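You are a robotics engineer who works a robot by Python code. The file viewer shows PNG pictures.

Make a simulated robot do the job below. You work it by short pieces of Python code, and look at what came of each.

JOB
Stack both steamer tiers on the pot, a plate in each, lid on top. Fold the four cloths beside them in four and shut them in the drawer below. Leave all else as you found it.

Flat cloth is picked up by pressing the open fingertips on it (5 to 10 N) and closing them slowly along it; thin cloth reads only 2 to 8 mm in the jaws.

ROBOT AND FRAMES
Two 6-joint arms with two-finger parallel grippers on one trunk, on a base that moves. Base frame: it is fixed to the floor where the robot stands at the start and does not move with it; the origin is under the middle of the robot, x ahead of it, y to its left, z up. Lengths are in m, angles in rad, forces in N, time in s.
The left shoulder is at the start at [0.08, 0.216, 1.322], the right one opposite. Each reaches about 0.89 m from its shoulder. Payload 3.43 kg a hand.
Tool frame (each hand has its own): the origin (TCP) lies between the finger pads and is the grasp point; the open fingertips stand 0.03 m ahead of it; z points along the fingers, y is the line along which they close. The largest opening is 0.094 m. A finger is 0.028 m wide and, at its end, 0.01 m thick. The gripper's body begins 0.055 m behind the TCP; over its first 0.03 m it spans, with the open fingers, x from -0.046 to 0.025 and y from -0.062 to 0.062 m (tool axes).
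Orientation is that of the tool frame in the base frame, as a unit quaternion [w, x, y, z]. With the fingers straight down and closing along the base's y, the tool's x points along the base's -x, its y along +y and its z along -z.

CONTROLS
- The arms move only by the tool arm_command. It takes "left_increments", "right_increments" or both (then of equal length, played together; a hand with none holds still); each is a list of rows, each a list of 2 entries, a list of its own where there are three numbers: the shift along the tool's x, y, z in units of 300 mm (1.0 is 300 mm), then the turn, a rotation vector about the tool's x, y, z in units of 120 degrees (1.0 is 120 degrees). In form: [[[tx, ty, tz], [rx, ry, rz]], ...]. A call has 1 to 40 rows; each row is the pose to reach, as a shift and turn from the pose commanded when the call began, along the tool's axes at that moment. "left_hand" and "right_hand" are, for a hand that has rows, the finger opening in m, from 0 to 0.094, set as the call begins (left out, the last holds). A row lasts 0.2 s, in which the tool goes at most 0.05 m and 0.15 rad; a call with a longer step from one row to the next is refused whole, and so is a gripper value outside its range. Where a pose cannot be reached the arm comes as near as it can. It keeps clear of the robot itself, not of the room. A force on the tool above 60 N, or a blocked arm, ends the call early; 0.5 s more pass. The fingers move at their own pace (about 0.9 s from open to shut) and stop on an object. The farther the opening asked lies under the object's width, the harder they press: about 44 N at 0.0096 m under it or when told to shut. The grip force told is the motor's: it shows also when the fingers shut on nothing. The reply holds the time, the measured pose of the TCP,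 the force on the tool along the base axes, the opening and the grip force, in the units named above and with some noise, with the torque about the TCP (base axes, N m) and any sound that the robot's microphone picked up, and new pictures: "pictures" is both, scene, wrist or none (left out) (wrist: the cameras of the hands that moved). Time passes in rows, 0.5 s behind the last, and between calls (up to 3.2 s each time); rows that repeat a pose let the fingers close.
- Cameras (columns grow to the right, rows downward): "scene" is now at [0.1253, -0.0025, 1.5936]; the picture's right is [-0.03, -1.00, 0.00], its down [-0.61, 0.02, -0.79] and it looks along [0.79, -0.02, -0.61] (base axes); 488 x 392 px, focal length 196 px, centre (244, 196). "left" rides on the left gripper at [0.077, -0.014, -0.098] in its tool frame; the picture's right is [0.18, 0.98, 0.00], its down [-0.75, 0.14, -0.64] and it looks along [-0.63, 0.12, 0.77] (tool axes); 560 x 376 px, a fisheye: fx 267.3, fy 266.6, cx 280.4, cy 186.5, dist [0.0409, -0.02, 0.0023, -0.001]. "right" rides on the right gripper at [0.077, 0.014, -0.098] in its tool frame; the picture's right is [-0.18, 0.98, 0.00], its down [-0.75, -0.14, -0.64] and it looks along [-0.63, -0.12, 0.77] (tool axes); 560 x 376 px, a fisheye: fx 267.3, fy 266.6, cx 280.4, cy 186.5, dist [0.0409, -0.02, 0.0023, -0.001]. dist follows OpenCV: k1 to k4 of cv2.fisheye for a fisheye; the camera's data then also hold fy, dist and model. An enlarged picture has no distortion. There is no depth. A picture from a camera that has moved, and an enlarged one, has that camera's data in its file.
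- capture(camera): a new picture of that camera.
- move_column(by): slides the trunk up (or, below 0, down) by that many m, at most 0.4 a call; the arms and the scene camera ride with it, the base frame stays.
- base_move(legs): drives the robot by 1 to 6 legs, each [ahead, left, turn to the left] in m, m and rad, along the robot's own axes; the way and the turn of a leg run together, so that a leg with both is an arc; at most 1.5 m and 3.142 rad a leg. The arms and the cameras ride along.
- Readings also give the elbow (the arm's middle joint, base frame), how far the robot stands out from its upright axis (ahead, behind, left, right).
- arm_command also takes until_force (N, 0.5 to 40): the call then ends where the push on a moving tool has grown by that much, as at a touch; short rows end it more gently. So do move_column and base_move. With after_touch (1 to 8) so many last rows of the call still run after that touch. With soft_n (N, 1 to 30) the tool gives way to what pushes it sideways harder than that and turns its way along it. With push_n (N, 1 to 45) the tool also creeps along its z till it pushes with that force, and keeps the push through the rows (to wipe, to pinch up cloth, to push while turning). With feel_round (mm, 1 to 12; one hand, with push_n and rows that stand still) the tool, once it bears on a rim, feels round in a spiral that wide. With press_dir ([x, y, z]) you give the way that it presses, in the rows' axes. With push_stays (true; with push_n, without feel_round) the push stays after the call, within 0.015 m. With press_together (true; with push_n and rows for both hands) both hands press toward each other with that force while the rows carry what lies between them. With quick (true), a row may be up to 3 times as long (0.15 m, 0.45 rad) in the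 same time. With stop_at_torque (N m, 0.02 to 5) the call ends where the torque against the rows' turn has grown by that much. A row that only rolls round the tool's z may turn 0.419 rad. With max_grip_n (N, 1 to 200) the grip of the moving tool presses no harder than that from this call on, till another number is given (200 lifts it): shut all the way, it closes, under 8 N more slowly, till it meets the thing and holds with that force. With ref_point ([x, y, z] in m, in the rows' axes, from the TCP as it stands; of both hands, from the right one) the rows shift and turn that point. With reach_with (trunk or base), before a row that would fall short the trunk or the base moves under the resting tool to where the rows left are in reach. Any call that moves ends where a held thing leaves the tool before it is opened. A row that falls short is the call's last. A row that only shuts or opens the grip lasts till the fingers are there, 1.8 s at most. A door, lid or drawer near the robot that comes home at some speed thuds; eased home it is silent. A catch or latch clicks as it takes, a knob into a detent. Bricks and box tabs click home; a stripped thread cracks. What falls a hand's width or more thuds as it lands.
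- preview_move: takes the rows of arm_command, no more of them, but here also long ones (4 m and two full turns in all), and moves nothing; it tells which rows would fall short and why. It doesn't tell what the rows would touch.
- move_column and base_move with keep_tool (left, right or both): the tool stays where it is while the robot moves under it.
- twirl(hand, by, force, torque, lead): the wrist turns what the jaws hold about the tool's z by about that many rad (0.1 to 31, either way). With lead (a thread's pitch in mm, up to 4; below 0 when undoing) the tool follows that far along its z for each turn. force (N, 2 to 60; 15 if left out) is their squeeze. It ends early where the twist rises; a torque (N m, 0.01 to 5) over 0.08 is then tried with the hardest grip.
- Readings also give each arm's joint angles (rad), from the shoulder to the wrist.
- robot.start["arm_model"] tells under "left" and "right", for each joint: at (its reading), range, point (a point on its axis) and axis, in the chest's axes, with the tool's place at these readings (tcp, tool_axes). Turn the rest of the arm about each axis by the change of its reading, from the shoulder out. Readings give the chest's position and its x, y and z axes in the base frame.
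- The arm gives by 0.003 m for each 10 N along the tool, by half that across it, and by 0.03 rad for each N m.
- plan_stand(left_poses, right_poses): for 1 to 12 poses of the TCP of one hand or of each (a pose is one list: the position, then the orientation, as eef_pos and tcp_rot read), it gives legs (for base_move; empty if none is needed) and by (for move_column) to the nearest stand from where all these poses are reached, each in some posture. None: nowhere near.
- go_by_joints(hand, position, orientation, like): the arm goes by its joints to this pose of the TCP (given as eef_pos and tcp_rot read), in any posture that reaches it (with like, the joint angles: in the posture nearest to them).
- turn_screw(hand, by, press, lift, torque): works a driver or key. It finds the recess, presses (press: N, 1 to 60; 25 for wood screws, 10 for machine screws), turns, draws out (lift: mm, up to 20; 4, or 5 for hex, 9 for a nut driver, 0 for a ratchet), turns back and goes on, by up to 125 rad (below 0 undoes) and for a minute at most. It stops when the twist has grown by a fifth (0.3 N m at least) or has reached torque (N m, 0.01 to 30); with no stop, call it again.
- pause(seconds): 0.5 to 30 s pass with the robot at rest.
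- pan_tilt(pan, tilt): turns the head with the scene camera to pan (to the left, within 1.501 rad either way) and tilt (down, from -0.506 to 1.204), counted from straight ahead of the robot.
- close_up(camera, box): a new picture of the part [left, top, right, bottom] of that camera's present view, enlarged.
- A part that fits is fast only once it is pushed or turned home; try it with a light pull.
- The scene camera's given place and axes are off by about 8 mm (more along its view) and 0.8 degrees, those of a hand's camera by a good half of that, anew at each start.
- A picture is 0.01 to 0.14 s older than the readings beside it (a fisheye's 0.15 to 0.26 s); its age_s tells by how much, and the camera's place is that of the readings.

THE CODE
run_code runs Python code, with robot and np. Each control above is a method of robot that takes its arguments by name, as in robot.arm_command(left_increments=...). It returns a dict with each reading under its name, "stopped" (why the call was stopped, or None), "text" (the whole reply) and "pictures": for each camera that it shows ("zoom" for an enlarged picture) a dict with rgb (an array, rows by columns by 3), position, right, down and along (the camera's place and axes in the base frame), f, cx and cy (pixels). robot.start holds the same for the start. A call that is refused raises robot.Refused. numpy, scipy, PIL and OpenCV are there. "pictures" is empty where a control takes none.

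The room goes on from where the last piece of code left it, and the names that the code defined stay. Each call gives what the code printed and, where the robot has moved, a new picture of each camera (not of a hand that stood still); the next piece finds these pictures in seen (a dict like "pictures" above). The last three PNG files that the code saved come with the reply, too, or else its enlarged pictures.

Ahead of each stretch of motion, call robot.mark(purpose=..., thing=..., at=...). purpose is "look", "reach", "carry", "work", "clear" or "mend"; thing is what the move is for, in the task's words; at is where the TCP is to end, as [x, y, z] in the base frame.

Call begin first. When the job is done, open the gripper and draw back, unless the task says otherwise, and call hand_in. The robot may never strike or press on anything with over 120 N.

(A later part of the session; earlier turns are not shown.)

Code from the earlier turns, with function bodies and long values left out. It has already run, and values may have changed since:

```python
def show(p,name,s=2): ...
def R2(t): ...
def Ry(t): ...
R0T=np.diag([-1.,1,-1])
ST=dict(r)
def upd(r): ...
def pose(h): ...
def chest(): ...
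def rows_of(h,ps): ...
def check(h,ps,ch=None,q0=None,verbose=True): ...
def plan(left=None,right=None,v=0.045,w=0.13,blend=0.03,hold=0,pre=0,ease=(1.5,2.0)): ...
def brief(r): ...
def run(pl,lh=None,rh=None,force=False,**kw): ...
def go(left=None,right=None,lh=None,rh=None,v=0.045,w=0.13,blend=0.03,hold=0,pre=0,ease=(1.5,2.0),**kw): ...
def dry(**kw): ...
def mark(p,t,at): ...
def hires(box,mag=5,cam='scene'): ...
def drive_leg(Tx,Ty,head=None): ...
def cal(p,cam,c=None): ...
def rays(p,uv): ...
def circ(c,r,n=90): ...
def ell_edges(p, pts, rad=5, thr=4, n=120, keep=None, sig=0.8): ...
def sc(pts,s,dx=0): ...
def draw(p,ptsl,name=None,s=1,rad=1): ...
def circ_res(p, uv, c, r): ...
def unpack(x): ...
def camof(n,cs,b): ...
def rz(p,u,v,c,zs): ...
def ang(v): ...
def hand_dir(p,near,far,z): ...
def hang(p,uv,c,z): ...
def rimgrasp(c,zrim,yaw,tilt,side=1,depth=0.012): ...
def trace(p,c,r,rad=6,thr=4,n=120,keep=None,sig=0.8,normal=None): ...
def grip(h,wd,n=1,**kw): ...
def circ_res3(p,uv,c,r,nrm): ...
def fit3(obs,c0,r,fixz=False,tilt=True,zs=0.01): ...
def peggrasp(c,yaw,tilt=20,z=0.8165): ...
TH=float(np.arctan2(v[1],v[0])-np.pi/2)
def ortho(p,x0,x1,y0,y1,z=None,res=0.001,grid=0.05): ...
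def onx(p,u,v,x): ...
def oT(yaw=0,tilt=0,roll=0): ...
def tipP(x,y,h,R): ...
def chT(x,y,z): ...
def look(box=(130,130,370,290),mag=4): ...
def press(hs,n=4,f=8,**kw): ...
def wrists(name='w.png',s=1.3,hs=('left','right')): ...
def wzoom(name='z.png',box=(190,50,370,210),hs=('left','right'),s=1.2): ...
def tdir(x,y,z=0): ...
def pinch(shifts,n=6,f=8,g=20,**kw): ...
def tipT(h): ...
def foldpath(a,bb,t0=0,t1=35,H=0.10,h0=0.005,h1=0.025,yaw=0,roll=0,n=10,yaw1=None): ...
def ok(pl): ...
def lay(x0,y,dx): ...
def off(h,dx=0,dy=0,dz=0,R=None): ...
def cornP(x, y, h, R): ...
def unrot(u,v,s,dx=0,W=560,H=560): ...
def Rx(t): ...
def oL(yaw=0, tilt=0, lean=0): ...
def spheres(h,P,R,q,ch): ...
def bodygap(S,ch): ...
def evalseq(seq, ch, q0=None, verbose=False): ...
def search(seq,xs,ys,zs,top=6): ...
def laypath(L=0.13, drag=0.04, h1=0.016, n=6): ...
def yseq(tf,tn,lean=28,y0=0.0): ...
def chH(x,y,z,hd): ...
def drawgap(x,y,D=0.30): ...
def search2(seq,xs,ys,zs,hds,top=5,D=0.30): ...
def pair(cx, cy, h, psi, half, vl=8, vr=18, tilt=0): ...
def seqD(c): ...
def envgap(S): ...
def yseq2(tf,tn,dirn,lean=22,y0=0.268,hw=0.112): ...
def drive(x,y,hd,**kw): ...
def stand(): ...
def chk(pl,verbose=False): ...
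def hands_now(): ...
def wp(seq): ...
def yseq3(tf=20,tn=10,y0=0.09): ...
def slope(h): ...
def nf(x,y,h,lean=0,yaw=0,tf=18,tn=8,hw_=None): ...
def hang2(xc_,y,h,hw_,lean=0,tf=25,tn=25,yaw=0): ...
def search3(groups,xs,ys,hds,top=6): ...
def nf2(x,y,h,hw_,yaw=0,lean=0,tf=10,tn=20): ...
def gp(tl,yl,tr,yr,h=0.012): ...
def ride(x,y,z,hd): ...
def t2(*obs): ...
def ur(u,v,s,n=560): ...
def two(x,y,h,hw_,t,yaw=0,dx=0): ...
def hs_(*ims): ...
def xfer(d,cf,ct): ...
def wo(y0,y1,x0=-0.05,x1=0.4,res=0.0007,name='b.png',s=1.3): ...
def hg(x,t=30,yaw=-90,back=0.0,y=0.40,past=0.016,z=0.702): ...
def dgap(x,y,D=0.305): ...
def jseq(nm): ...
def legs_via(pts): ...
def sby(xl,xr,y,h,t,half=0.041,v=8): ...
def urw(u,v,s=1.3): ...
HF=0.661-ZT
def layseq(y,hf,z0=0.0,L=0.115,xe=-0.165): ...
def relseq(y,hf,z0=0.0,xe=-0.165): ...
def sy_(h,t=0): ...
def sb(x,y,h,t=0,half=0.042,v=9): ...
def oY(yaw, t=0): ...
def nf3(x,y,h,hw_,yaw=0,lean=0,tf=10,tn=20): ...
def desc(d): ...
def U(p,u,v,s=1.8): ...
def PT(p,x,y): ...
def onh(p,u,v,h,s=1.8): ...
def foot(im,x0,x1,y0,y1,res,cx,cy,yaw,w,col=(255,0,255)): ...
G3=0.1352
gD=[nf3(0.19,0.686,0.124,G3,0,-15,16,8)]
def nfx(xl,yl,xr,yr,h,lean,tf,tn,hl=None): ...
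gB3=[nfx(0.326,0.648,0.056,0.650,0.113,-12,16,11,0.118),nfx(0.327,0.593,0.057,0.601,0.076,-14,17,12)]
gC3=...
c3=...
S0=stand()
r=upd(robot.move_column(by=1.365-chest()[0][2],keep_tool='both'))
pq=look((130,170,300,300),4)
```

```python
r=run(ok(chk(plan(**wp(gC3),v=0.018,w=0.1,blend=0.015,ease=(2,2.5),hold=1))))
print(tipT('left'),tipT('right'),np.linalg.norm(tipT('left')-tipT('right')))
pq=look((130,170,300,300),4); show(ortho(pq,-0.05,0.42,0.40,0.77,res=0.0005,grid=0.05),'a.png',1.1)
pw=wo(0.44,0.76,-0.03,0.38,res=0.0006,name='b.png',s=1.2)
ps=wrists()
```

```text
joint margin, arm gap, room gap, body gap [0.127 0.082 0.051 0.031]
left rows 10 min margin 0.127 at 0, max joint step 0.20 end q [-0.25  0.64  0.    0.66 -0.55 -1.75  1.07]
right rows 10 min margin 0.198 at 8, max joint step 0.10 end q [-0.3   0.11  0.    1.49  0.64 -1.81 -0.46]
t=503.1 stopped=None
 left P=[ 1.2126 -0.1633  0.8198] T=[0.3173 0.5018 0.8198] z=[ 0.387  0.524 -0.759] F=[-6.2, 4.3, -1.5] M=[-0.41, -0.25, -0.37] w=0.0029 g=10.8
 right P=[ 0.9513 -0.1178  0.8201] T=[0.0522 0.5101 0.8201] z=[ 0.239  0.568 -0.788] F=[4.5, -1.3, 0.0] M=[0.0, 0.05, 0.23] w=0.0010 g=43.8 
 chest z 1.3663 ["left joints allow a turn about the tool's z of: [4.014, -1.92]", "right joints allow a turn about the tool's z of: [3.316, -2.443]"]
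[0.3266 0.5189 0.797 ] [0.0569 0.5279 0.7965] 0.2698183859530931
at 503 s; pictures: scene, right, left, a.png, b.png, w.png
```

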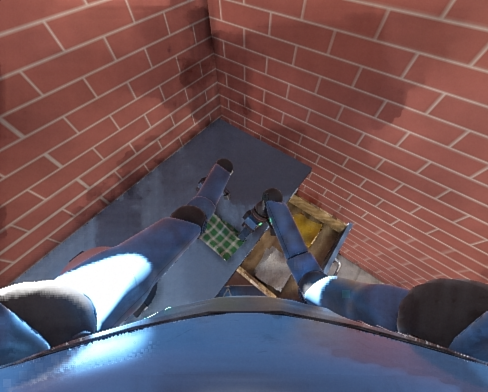

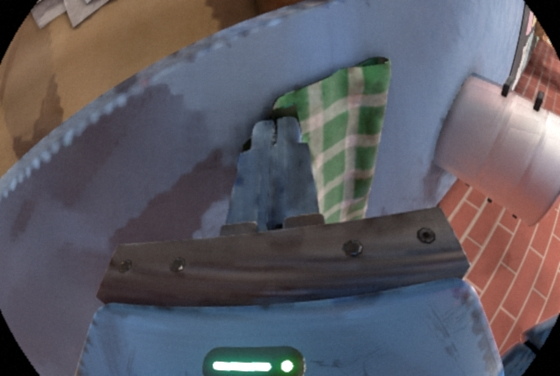

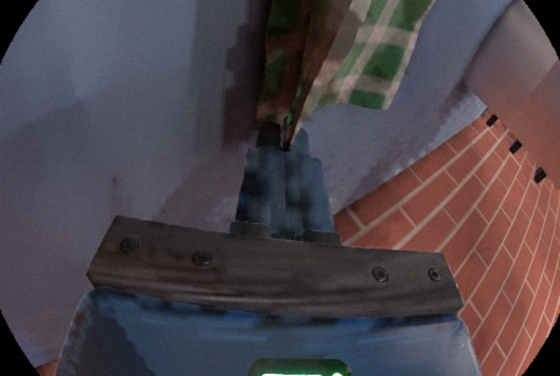

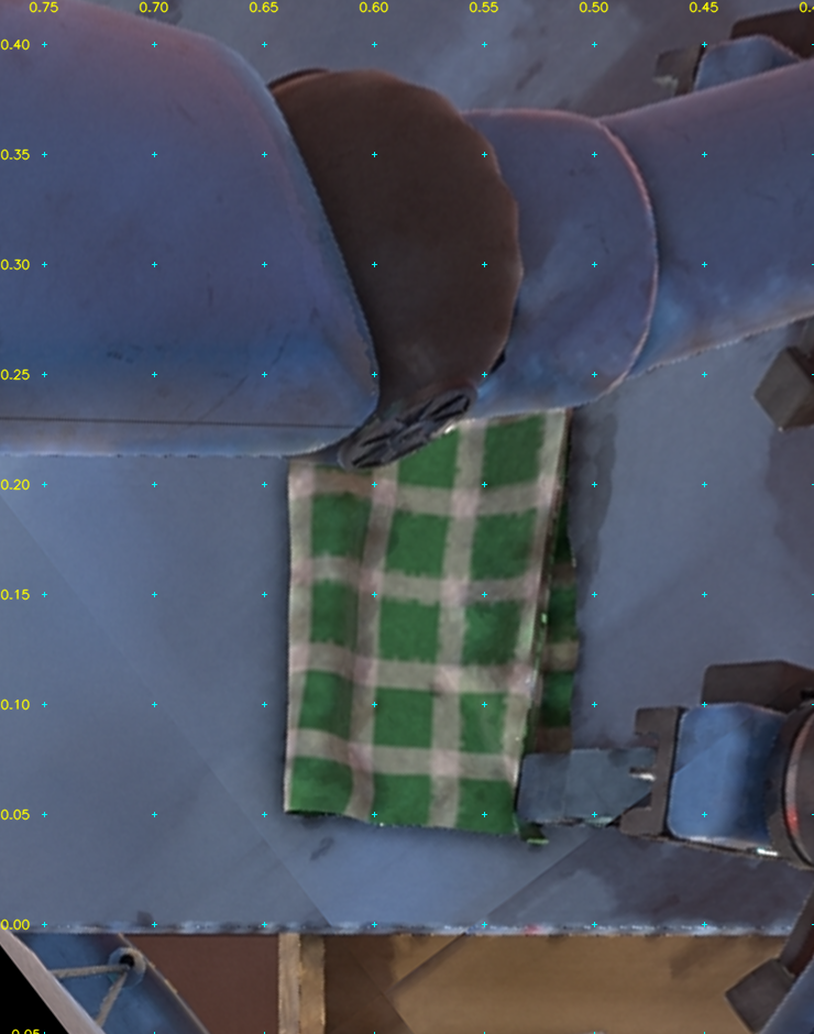

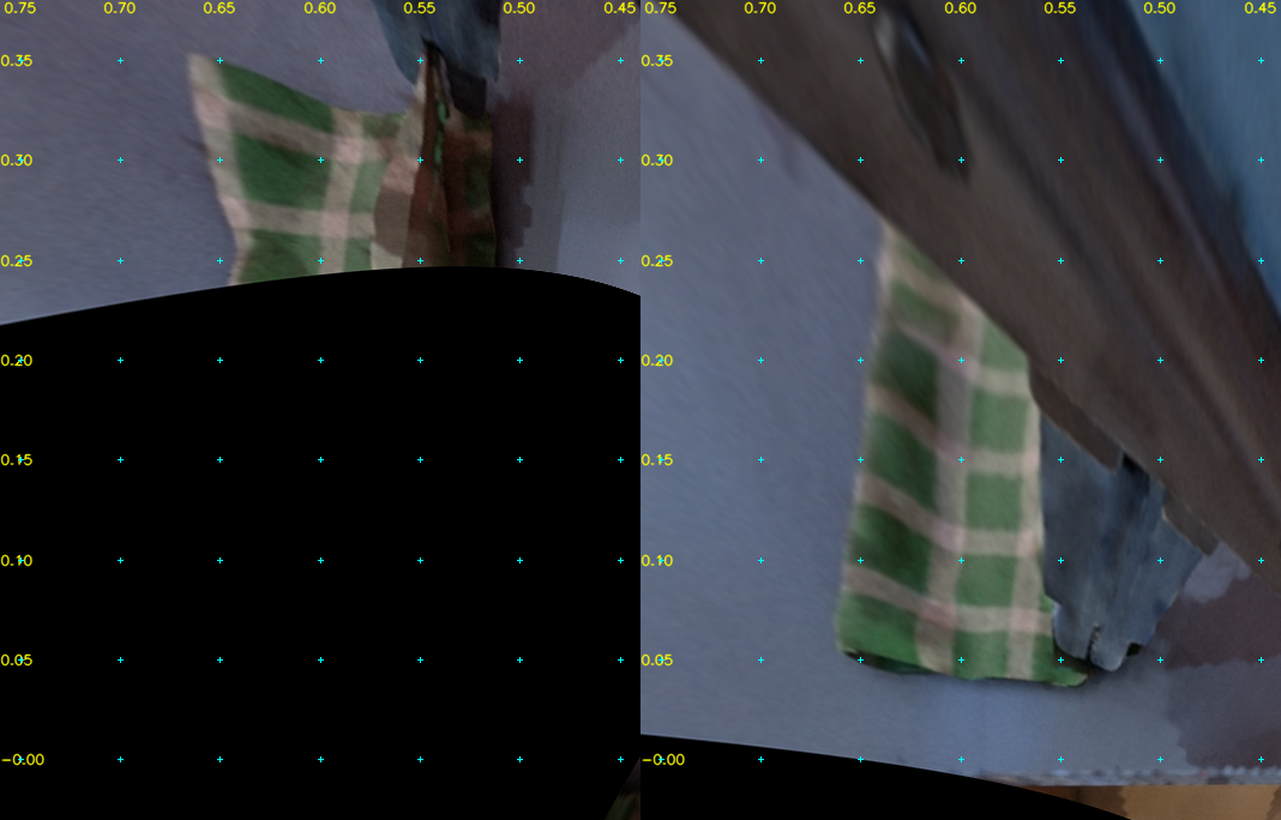

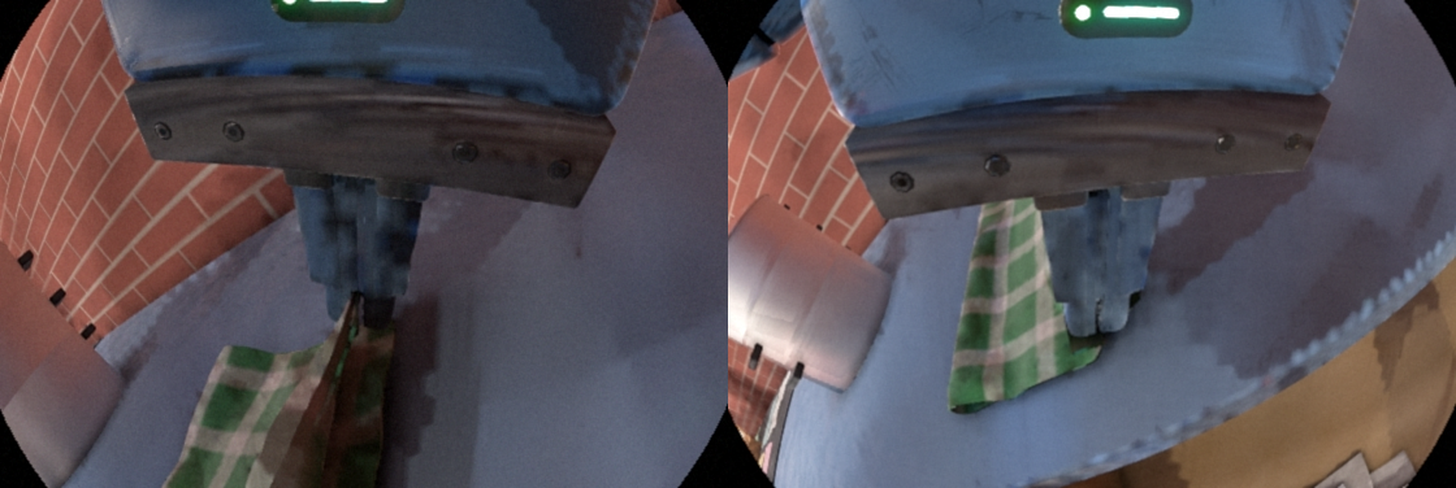

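```python
mark('clear','green cloth',c3[-1]['right'][0])
r=run(ok(chk(plan(**wp(c3),v=0.02,w=0.1,blend=0.015,pre=3,hold=0))),lh=0.022,rh=0.022,max_grip_n=200)
pq=look((130,170,300,300),4); show(ortho(pq,-0.05,0.42,0.40,0.77,res=0.0005,grid=0.05),'a.png',1.1)
pw=wo(0.44,0.76,-0.03,0.38,res=0.0006,name='b.png',s=1.2)
ps=wrists()
```

```text
joint margin, arm gap, room gap, body gap [0.095 0.084 0.051 0.042]
left rows 10 min margin 0.095 at 9, max joint step 0.20 end q [-0.22  0.35  0.    1.48 -0.52 -1.91  0.91]
right rows 10 min margin 0.133 at 6, max joint step 0.10 end q [-0.42  0.    0.    1.97  0.43 -1.83 -0.3 ]
t=506.9 stopped=None
 left P=[ 1.2109 -0.1554  0.9029] T=[0.3145 0.5093 0.9029] z=[ 0.419  0.244 -0.875] F=[-1.4, -0.3, -1.1] M=[-0.02, -0.31, -0.24] w=0.0218 g=0.0
 right P=[ 0.9554 -0.1119  0.903 ] T=[0.0554 0.5165 0.903 ] z=[ 0.307  0.274 -0.911] F=[1.0, -1.5, 0.1] M=[0.09, 0.04, 0.05] w=0.0221 g=0.1 
 chest z 1.3663 ["left joints allow a turn about the tool's z of: [3.84, -2.094]", "right joints allow a turn about the tool's z of: [3.316, -2.618]"]
at 507 s; pictures: scene, right, left, a.png, b.png, w.png
```

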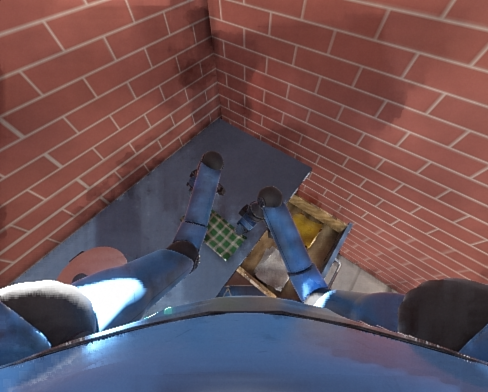

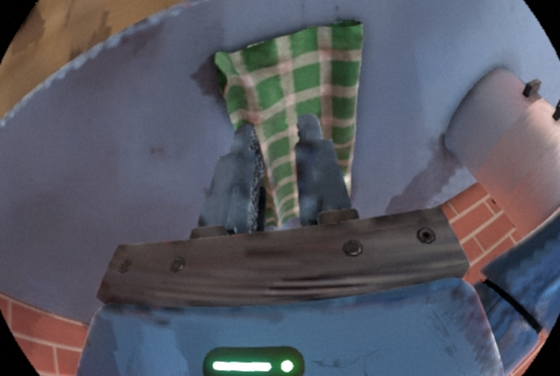

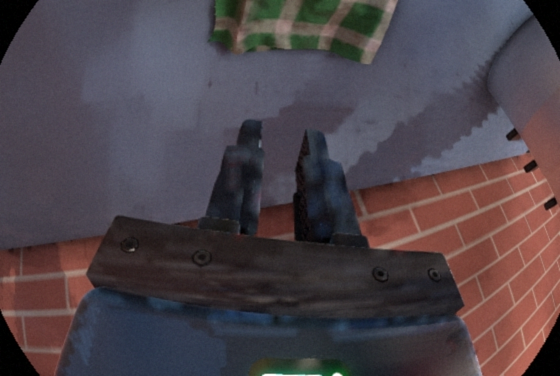

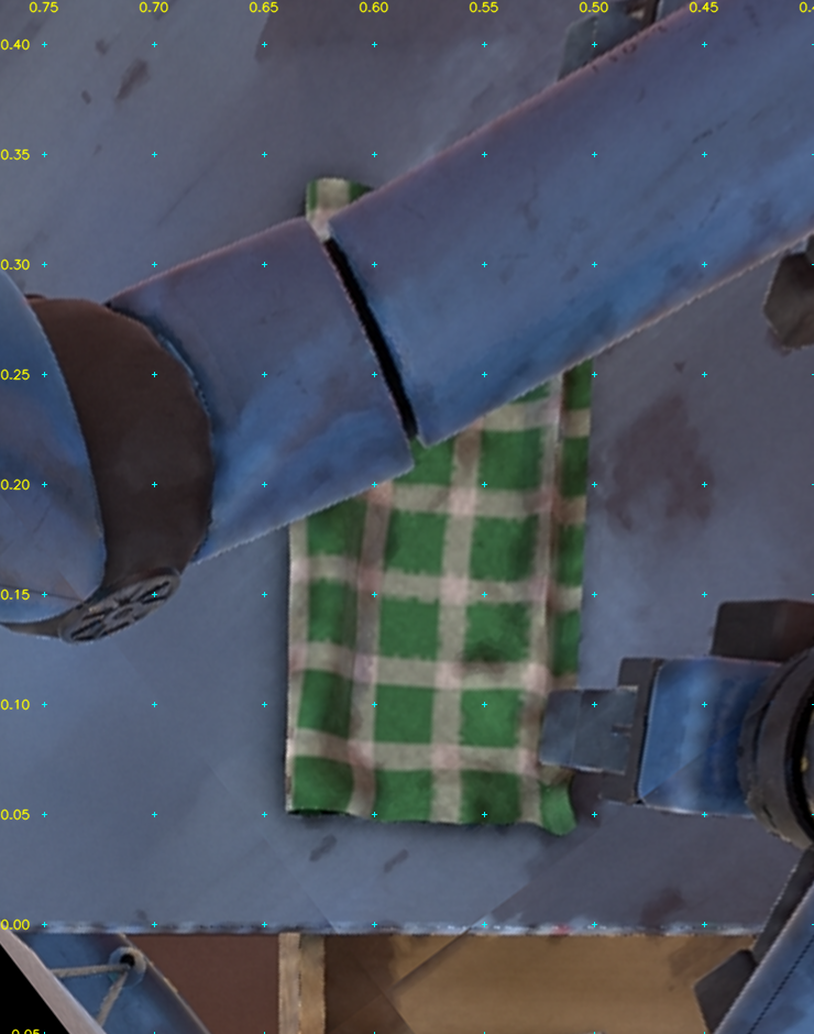

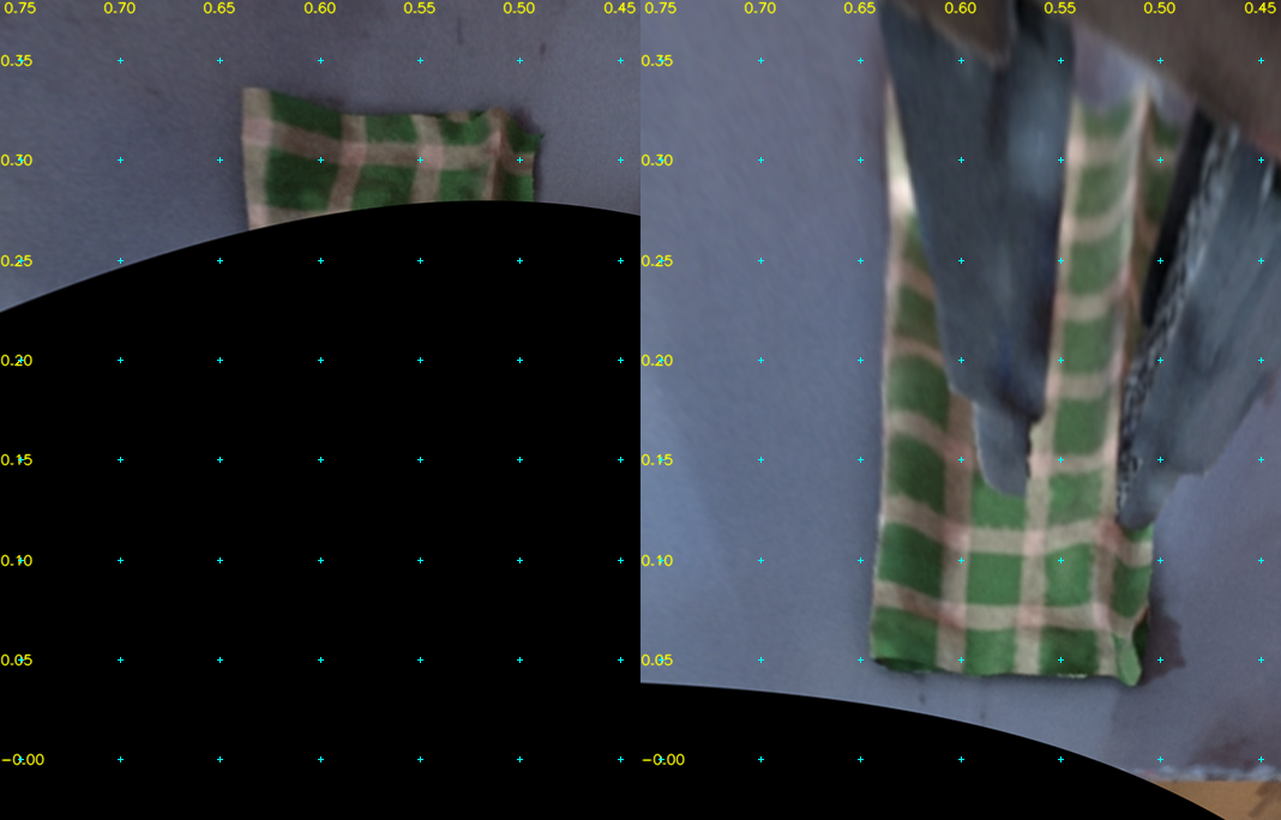

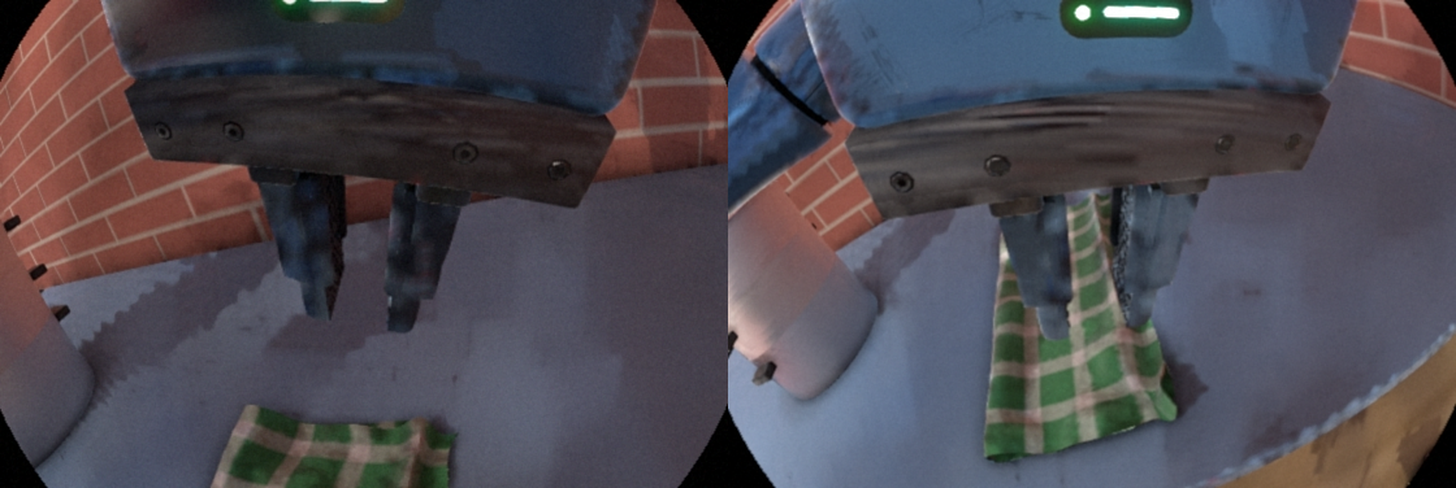

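```python
yc=0.571
pin=[sb(0.19,yc,0.055,0,0.04),sb(0.19,yc,0.003,0,0.04)]
def lay_g(y,z0=0.013,L=0.115,hf=0.04):
    h0=HF+z0
    return [sb(-0.046,y,h0+L+0.018,7,hf),sb(-0.068,y,h0+L-0.008,9,hf),sb(-0.115,y,h0+0.5*L+0.006,14,hf),sb(-0.158,y,h0+0.034,21,hf),sb(-0.173,y,h0+0.022,24,hf)]
def rel_g(y,z0=0.013,hf=0.04):
    h0=HF+z0
    return [sb(-0.182,y,h0+0.037,24,hf),sb(-0.196,y,h0+0.06,21,hf),sb(-0.18,y,h0+0.115,15,hf)]
car=[sb(0.10,0.55,0.155,12,0.04),sb(0,0.525,0.15,19,0.04),sb(-0.035,0.517,0.125,17,0.04),sb(-0.035,0.517,0.06,9,0.04)]
for st in((-0.485,0.54,0),(-0.47,0.56,0),(-0.456,0.58,0),(-0.456,0.58,-4),(-0.456,0.60,-6)):
    print(st,round(dgap(st[0],st[1]),3))
    for z in(1.29,1.31,1.33): print('   pinch',z,np.round(evalseq(pin,chH(st[0],st[1],z,st[2])),3))
    for z in(1.37,1.39): 
        ch=chH(st[0],st[1],z,st[2]); print('   carry',z,np.round(evalseq(car,ch),3),'lay',np.round(evalseq(lay_g(0.517)+rel_g(0.517),ch),3))
```

```text
(-0.485, 0.54, 0) 0.152
   pinch 1.29 [0.266 0.018 0.079 0.086]
   pinch 1.31 [-1.     0.018  0.079  0.087]
   pinch 1.33 [-1.     0.018  0.079  0.089]
   carry 1.37 [0.213 0.018 0.141 0.038] lay [0.387 0.018 0.094 0.009]
   carry 1.39 [0.269 0.018 0.141 0.038] lay [0.449 0.018 0.094 0.009]
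(-0.47, 0.56, 0) 0.149
   pinch 1.29 [0.31  0.018 0.079 0.083]
   pinch 1.31 [0.371 0.018 0.079 0.083]
   pinch 1.33 [0.27  0.018 0.079 0.083]
   carry 1.37 [0.193 0.018 0.141 0.033] lay [ 0.379  0.018  0.094 -0.003]
   carry 1.39 [0.25  0.018 0.141 0.034] lay [ 0.441  0.018  0.094 -0.003]
(-0.456, 0.58, 0) 0.151
   pinch 1.29 [0.27  0.018 0.079 0.078]
   pinch 1.31 [0.328 0.018 0.079 0.078]
   pinch 1.33 [0.39  0.018 0.079 0.078]
   carry 1.37 [0.165 0.018 0.141 0.029] lay [ 0.373  0.018  0.094 -0.015]
   carry 1.39 [0.223 0.018 0.141 0.03 ] lay [ 0.435  0.018  0.094 -0.015]
(-0.456, 0.58, -4) 0.151
   pinch 1.29 [0.241 0.018 0.079 0.077]
   pinch 1.31 [0.298 0.018 0.079 0.077]
   pinch 1.33 [0.313 0.018 0.079 0.077]
   carry 1.37 [0.178 0.018 0.141 0.035] lay [ 0.373  0.018  0.094 -0.01 ]
   carry 1.39 [0.235 0.018 0.141 0.037] lay [ 0.435  0.018  0.094 -0.011]
(-0.456, 0.6, -6) 0.154
   pinch 1.29 [0.239 0.018 0.079 0.078]
   pinch 1.31 [0.296 0.018 0.079 0.078]
   pinch 1.33 [0.241 0.018 0.079 0.078]
   carry 1.37 [0.18  0.018 0.141 0.034] lay [ 0.366  0.018  0.094 -0.016]
   carry 1.39 [0.237 0.018 0.141 0.036] lay [ 0.428  0.018  0.094 -0.016]
at 507 s; pictures: none, as the robot has not moved
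```

```python
SB=(-0.48,0.55,0); print(dgap(SB[0],SB[1]), ST['trunk travel left (down, up)'])
for z in(1.29,1.30,1.31): print(z,np.round(evalseq(pin,chH(SB[0],SB[1],z,0)),3))
print(np.round(evalseq(lay_g(0.517)+rel_g(0.517),chH(SB[0],SB[1],1.39,0)),3))
cf=chH(SB[0],SB[1],1.30,0); pre=sb(0.19,yc,0.06,0,0.04)
tg=xfer(pre,cf,chest()); print(desc(tg))
pl=chk(plan(**wp([tg]),v=0.04,w=0.15),verbose=True)
for p_ in[(-0.33,0.83,-38),(-0.47,0.79,-24),(-0.49,0.67,-12),SB]:
    c=chH(p_[0],p_[1],chest()[0][2],p_[2]); d=xfer(pre,cf,c); print(p_,round(dgap(p_[0],p_[1]),3),[a[0] for a in desc(d)],np.round(evalseq([d],c),3))
```

```text
0.15181897114655998 [-0.696, 0.144]
1.29 [0.334 0.018 0.079 0.085]
1.3 [0.319 0.018 0.079 0.085]
1.31 [0.226 0.018 0.079 0.086]
[0.445 0.018 0.094 0.004]
[([0.276, 0.318, 0.126], [-7.0, 6.0]), ([0.213, 0.269, 0.126], [7.0, -6.0])]
[0.11  0.082 0.101 0.042] {'left': [-0.23, 0.35, 0.0, 1.48, -0.52, -1.9, 0.86], 'right': [-0.42, 0.01, 0.0, 1.95, 0.43, -1.85, -0.31]}
[0.138 0.08  0.102 0.041] {'left': [-0.24, 0.35, 0.0, 1.49, -0.5, -1.87, 0.75], 'right': [-0.41, 0.04, 0.0, 1.93, 0.42, -1.86, -0.35]}
[0.136 0.076 0.103 0.041] {'left': [-0.24, 0.35, 0.0, 1.5, -0.48, -1.84, 0.62], 'right': [-0.39, 0.08, 0.0, 1.89, 0.41, -1.87, -0.4]}
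[0.124 0.073 0.104 0.042] {'left': [-0.25, 0.35, 0.0, 1.51, -0.45, -1.81, 0.5], 'right': [-0.38, 0.13, 0.0, 1.84, 0.39, -1.88, -0.47]}
[0.117 0.07  0.105 0.043] {'left': [-0.25, 0.36, 0.0, 1.52, -0.42, -1.78, 0.37], 'right': [-0.37, 0.18, 0.0, 1.78, 0.38, -1.89, -0.53]}
[0.114 0.067 0.106 0.043] {'left': [-0.25, 0.37, 0.0, 1.52, -0.38, -1.76, 0.24], 'right': [-0.35, 0.23, 0.0, 1.73, 0.36, -1.89, -0.6]}
[0.115 0.066 0.107 0.045] {'left': [-0.25, 0.38, 0.0, 1.51, -0.33, -1.74, 0.11], 'right': [-0.34, 0.28, 0.0, 1.67, 0.34, -1.89, -0.66]}
[0.12  0.065 0.109 0.046] {'left': [-0.24, 0.39, 0.0, 1.5, -0.29, -1.72, -0.03], 'right': [-0.33, 0.33, 0.0, 1.61, 0.32, -1.89, -0.73]}
[0.129 0.055 0.111 0.049] {'left': [-0.23, 0.41, 0.0, 1.49, -0.24, -1.71, -0.16], 'right': [-0.32, 0.37, 0.0, 1.54, 0.3, -1.88, -0.79]}
[0.143 0.048 0.113 0.052] {'left': [-0.23, 0.43, 0.0, 1.46, -0.19, -1.7, -0.29], 'right': [-0.31, 0.42, 0.0, 1.48, 0.28, -1.86, -0.86]}
[0.161 0.043 0.117 0.055] {'left': [-0.22, 0.46, 0.0, 1.43, -0.14, -1.69, -0.42], 'right': [-0.31, 0.47, 0.0, 1.41, 0.26, -1.85, -0.92]}
[0.184 0.041 0.121 0.059] {'left': [-0.21, 0.49, 0.0, 1.39, -0.09, -1.69, -0.56], 'right': [-0.3, 0.52, 0.0, 1.33, 0.24, -1.82, -0.98]}
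[0.212 0.04  0.127 0.064] {'left': [-0.21, 0.52, 0.0, 1.34, -0.04, -1.69, -0.69], 'right': [-0.29, 0.58, 0.0, 1.25, 0.23, -1.8, -1.05]}
[0.246 0.04  0.133 0.068] {'left': [-0.2, 0.56, 0.0, 1.28, 0.01, -1.68, -0.82], 'right': [-0.28, 0.63, 0.0, 1.16, 0.21, -1.76, -1.11]}
[0.286 0.035 0.142 0.074] {'left': [-0.2, 0.61, 0.0, 1.21, 0.05, -1.68, -0.96], 'right': [-0.28, 0.69, 0.0, 1.07, 0.19, -1.72, -1.17]}
[0.327 0.029 0.152 0.078] {'left': [-0.2, 0.66, 0.0, 1.13, 0.09, -1.68, -1.09], 'right': [-0.27, 0.75, 0.0, 0.97, 0.17, -1.68, -1.23]}
[0.335 0.023 0.165 0.082] {'left': [-0.2, 0.72, 0.0, 1.03, 0.13, -1.67, -1.22], 'right': [-0.27, 0.79, 0.0, 0.89, 0.16, -1.64, -1.27]}
[0.345 0.019 0.176 0.085] {'left': [-0.2, 0.77, 0.0, 0.94, 0.15, -1.66, -1.32], 'right': [-0.27, 0.82, 0.0, 0.84, 0.15, -1.62, -1.29]}
[0.35  0.018 0.18  0.085] {'left': [-0.2, 0.78, 0.0, 0.91, 0.15, -1.66, -1.36], 'right': [-0.26, 0.83, 0.0, 0.82, 0.15, -1.61, -1.3]}
joint margin, arm gap, room gap, body gap [0.11  0.018 0.101 0.041]
(-0.33, 0.83, -38) 0.185 [[0.236, 0.466, 0.126], [0.186, 0.403, 0.126]] [0.35  0.018 0.159 0.085]
(-0.47, 0.79, -24) 0.221 [[0.167, 0.573, 0.126], [0.134, 0.5, 0.126]] [0.35  0.018 0.153 0.085]
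(-0.49, 0.67, -12) 0.189 [[0.178, 0.59, 0.126], [0.161, 0.512, 0.126]] [0.35  0.018 0.135 0.085]
(-0.48, 0.55, 0) 0.152 [[0.19, 0.611, 0.126], [0.19, 0.531, 0.126]] [0.35  0.018 0.12  0.085]
at 507 s; pictures: none, as the robot has not moved
```

```python
SB=(-0.482,0.548,0); cf=chH(SB[0],SB[1],1.297,0); tg=xfer(pre,cf,chest())
mark('reach','green cloth mid-line',sb(0.19,yc,0.003,0,0.04)['right'][0])
r=run(ok(chk(plan(**wp([tg]),v=0.045,w=0.145))),lh=0.074,rh=0.074)
r=upd(robot.base_move(legs=legs_via([(-0.47,0.79,-24),SB]))); brief(r); print(stand())
pq=look((150,110,330,270),4); show(pq['rgb'],'a.png',1.2)
pw=wo(0.42,0.72,-0.03,0.40,res=0.0006,name='b.png',s=1.2)
print(tipT('left'),tipT('right'))
```

```text
joint margin, arm gap, room gap, body gap [0.109 0.018 0.101 0.041]
left rows 19 min margin 0.109 at 0, max joint step 0.13 end q [-0.19  0.79  0.    0.9   0.15 -1.66 -1.36]
right rows 19 min margin 0.112 at 5, max joint step 0.10 end q [-0.27  0.84  0.    0.81  0.15 -1.61 -1.3 ]
t=511.3 stopped=None
 left P=[ 1.1529 -0.3373  0.9343] T=[0.2826 0.3211 0.9343] z=[-0.133 -0.075 -0.988] F=[0.1, -0.6, 0.8] M=[-0.03, -0.05, -0.07] w=0.0744 g=0.0
 right P=[ 1.0746 -0.382   0.9353] T=[0.2114 0.2658 0.9353] z=[ 0.14   0.08  -0.987] F=[1.1, -0.8, -0.6] M=[0.15, 0.3, 0.12] w=0.0737 g=0.1 
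 chest z 1.3663 ["left joints allow a turn about the tool's z of: [1.571, -4.363]", "right joints allow a turn about the tool's z of: [2.793, -1.571]"]
t=515.1 stopped=None
 left P=[ 1.106  -0.0334  0.9344] T=[0.1935 0.6154 0.9344] z=[-0.023 -0.153 -0.988] F=[0.5, 1.8, 1.5] M=[-0.19, 0.0, 0.02] w=0.0744 g=0.1
 right P=[ 1.094  -0.1224  0.9363] T=[0.1941 0.5256 0.9363] z=[ 0.022  0.151 -0.988] F=[0.2, 0.6, -0.4] M=[-0.02, 0.0, 0.12] w=0.0737 g=0.1 
 chest z 1.3662 
[-0.477   0.5428  0.121 ]
[0.1934 0.6107 0.9048] [0.1941 0.5302 0.9067]
at 515 s; pictures: scene, right, left, a.png, b.png
```

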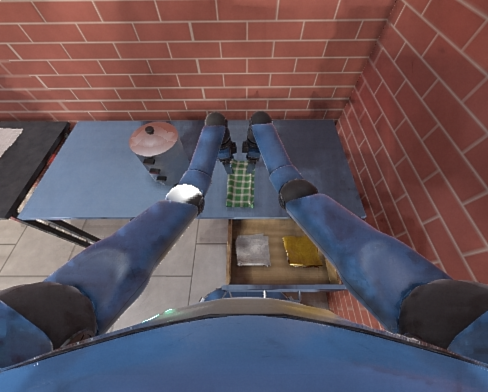

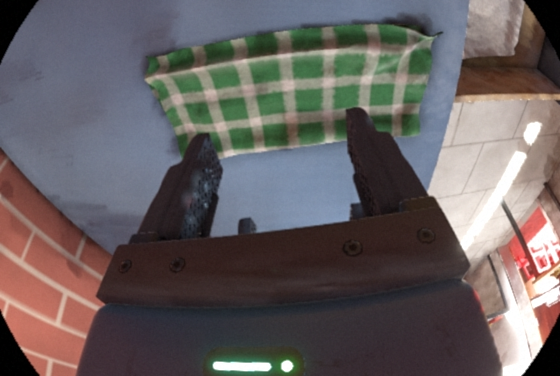

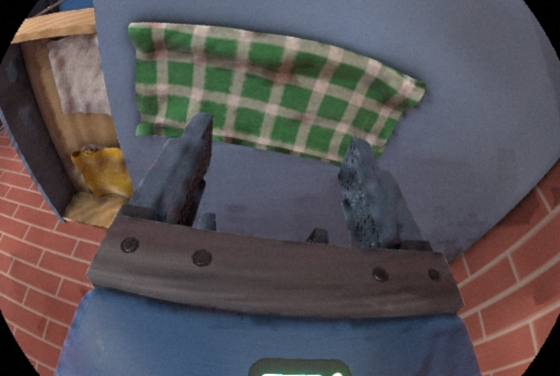

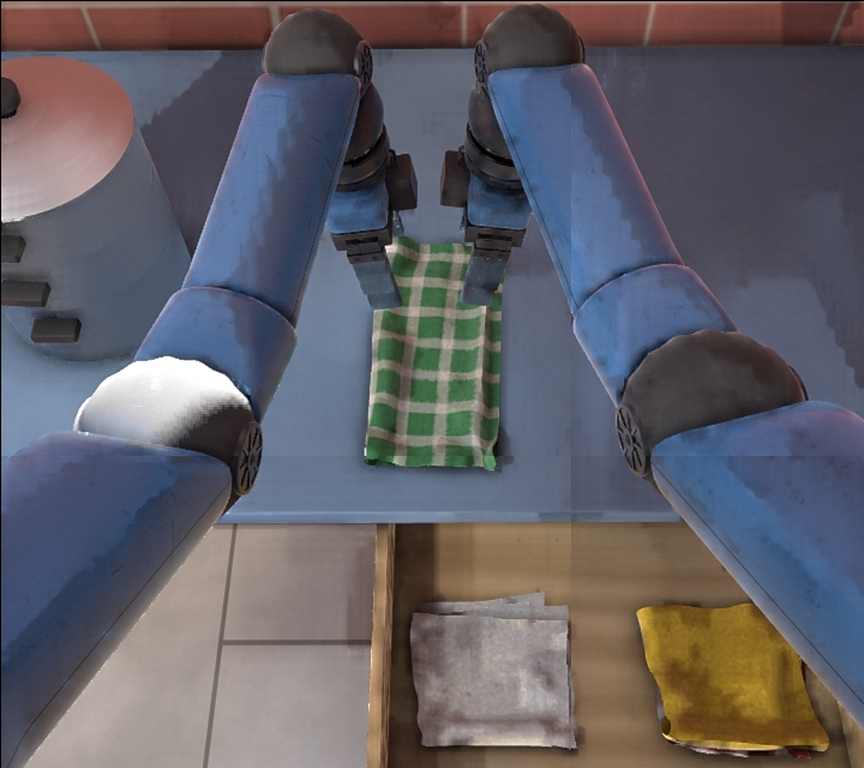

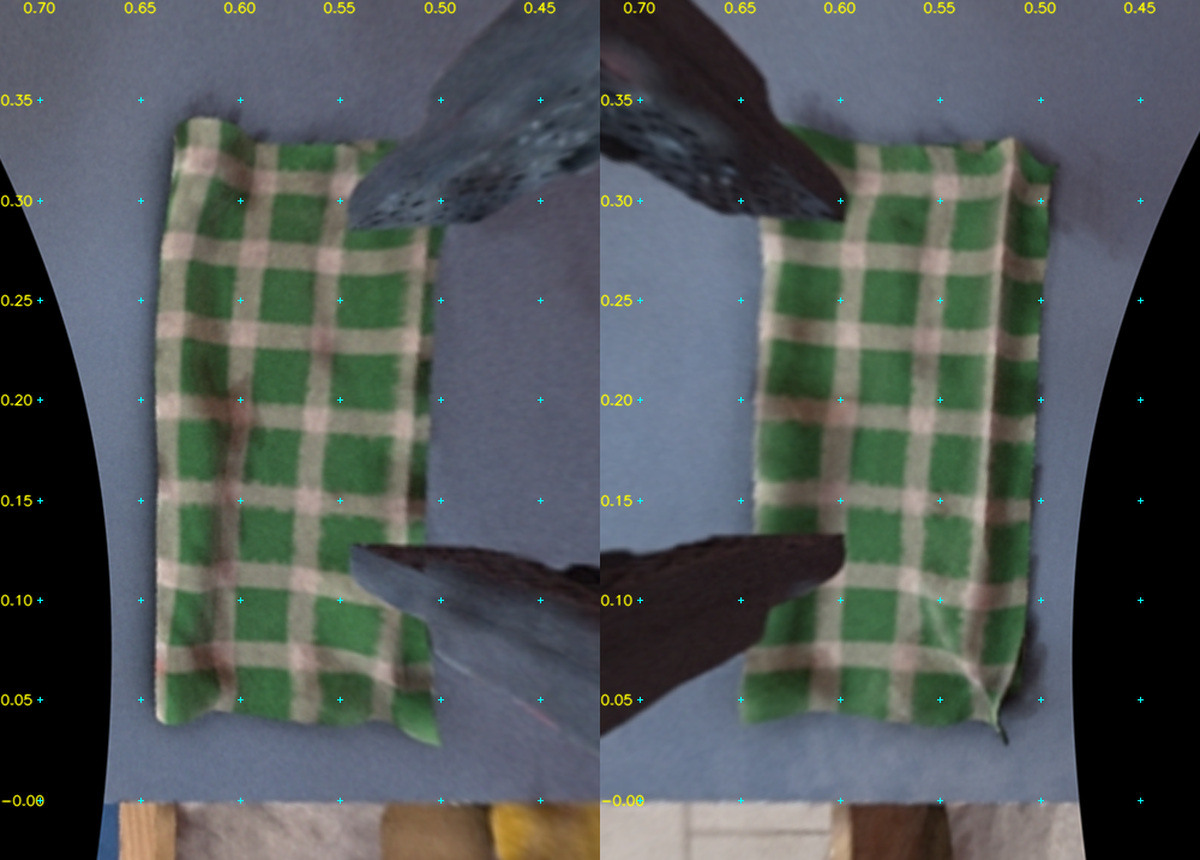

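```python
r=upd(robot.move_column(by=1.299-chest()[0][2])); brief(r)
yc=0.5765; hf=0.0395
g1=sb(0.187,yc,0.0115,0,hf)
r=run(ok(chk(plan(**wp([sb(0.187,yc,0.035,0,hf),g1]),v=0.02,blend=0.01))))
r=press(['left','right'],5,10)
print(tipT('left'),tipT('right'),slope('left'),slope('right'))
ps=wrists()
```

```text
t=516.5 stopped=None
 left P=[ 1.1066 -0.0355  0.8672] T=[0.1944 0.6134 0.8672] z=[-0.022 -0.151 -0.988] F=[0.8, 0.4, 1.0] M=[-0.17, -0.02, 0.04] w=0.0744 g=0.1
 right P=[ 1.0946 -0.1242  0.8694] T=[0.195  0.5239 0.8694] z=[ 0.022  0.154 -0.988] F=[1.3, -1.9, -0.5] M=[0.22, 0.3, 0.1] w=0.0737 g=0.0 
 chest z 1.2987 
joint margin, arm gap, room gap, body gap [0.357 0.017 0.088 0.083]
left rows 5 min margin 0.357 at 0, max joint step 0.05 end q [-0.18  0.77  0.    0.79  0.15 -1.53 -1.39]
right rows 5 min margin 0.410 at 0, max joint step 0.06 end q [-0.28  0.85  0.    0.64  0.15 -1.44 -1.3 ]
t=518.4 stopped=None
 left P=[ 1.0999 -0.0268  0.8174] T=[0.1865 0.621  0.8174] z=[-0.022 -0.151 -0.988] F=[0.3, 1.1, 1.8] M=[0.05, 0.08, -0.06] w=0.0744 g=0.2
 right P=[ 1.0874 -0.1147  0.8172] T=[0.1865 0.5323 0.8172] z=[ 0.022  0.154 -0.988] F=[0.6, -0.1, -0.1] M=[0.06, 0.15, 0.15] w=0.0738 g=0.0 
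 chest z 1.2988 ["left joints allow a turn about the tool's z of: [1.571, -4.363]", "right joints allow a turn about the tool's z of: [4.189, -1.571]"]
t=519.8 stopped=None
 left P=[ 1.0997 -0.0275  0.8137] T=[0.1864 0.6203 0.8137] z=[-0.017 -0.15  -0.989] F=[-0.7, 2.9, 8.3] M=[-0.16, 0.08, 0.04] w=0.0744 g=0.1
 right P=[ 1.0879 -0.1136  0.8139] T=[0.1868 0.5334 0.8139] z=[ 0.024  0.152 -0.988] F=[-0.4, -2.1, 10.1] M=[-0.21, 0.21, 0.18] w=0.0737 g=0.2 
 chest z 1.2989 ["left joints allow a turn about the tool's z of: [1.571, -2.618]", "right joints allow a turn about the tool's z of: [2.618, -1.571]"]
[0.1865 0.6158 0.784 ] [0.1869 0.5381 0.7843] 0.003343110732545132 -0.001536613108630347
at 520 s; pictures: scene, right, left, w.png
```

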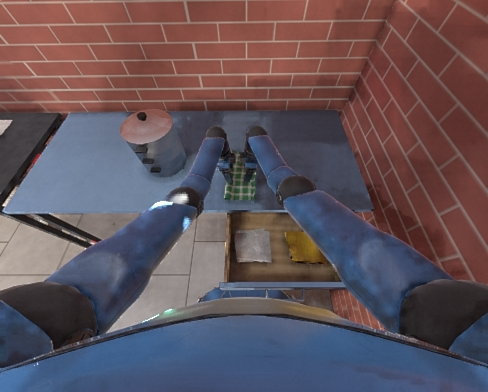

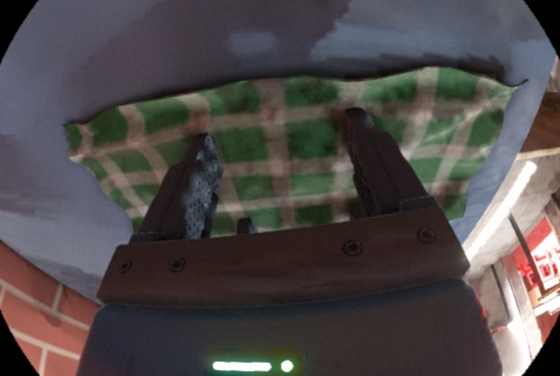

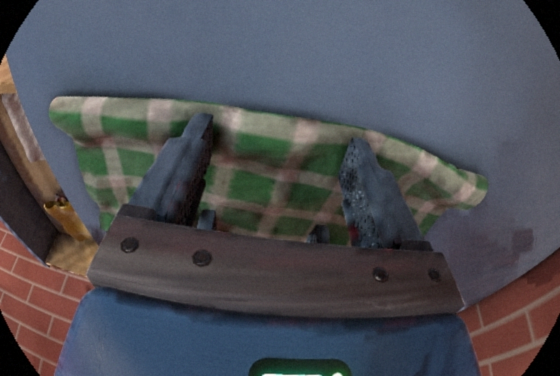

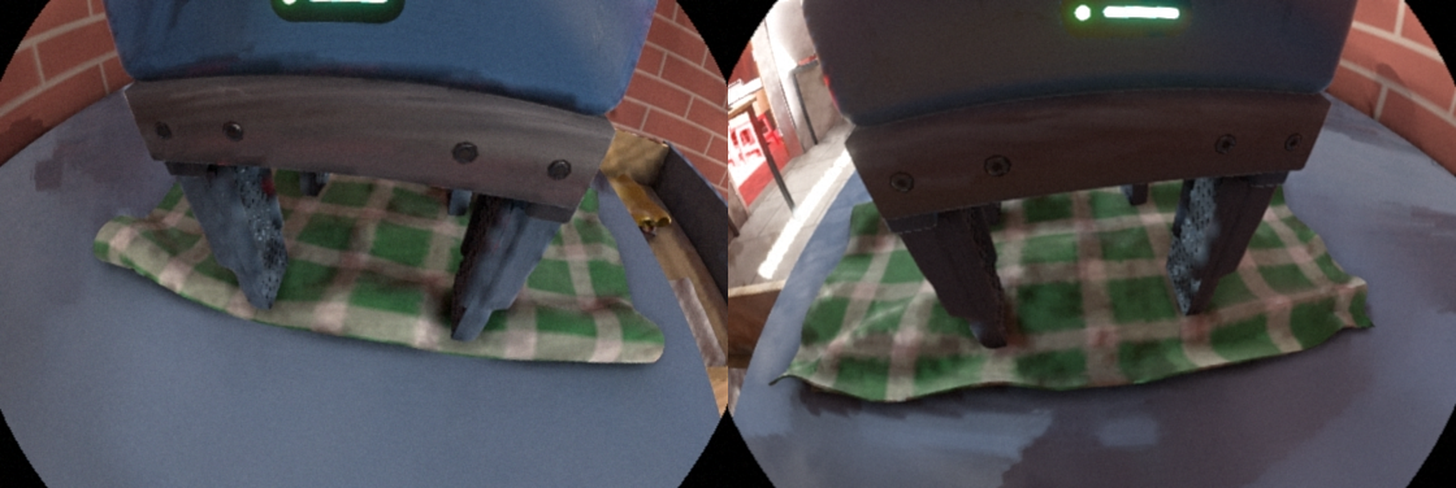

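```python
r=pinch({'left':(0,0),'right':(0,0)},n=8,f=10)
print(tipT('left'),tipT('right'))
ps=wrists(); pz=wzoom('z.png',(190,40,370,200))
pq=look((200,140,280,220),6); show(pq['rgb'],'a.png',1.6)
```

```text
t=525.5 stopped=None
 left P=[ 1.1009 -0.0284  0.8138] T=[0.1877 0.6196 0.8138] z=[-0.018 -0.161 -0.987] F=[0.4, -2.1, 9.9] M=[0.09, -0.13, -0.13] w=0.0042 g=22.2
 right P=[ 1.0879 -0.1122  0.8139] T=[0.1866 0.5348 0.8139] z=[ 0.024  0.155 -0.988] F=[-1.5, 2.8, 10.4] M=[-0.22, 0.25, 0.05] w=0.0039 g=23.2 
 chest z 1.2988 ["left joints allow a turn about the tool's z of: [1.571, -2.618]", "right joints allow a turn about the tool's z of: [2.618, -1.571]"]
[0.1879 0.6147 0.7842] [0.1867 0.5395 0.7843]
at 526 s; pictures: scene, right, left, w.png, z.png, a.png
```

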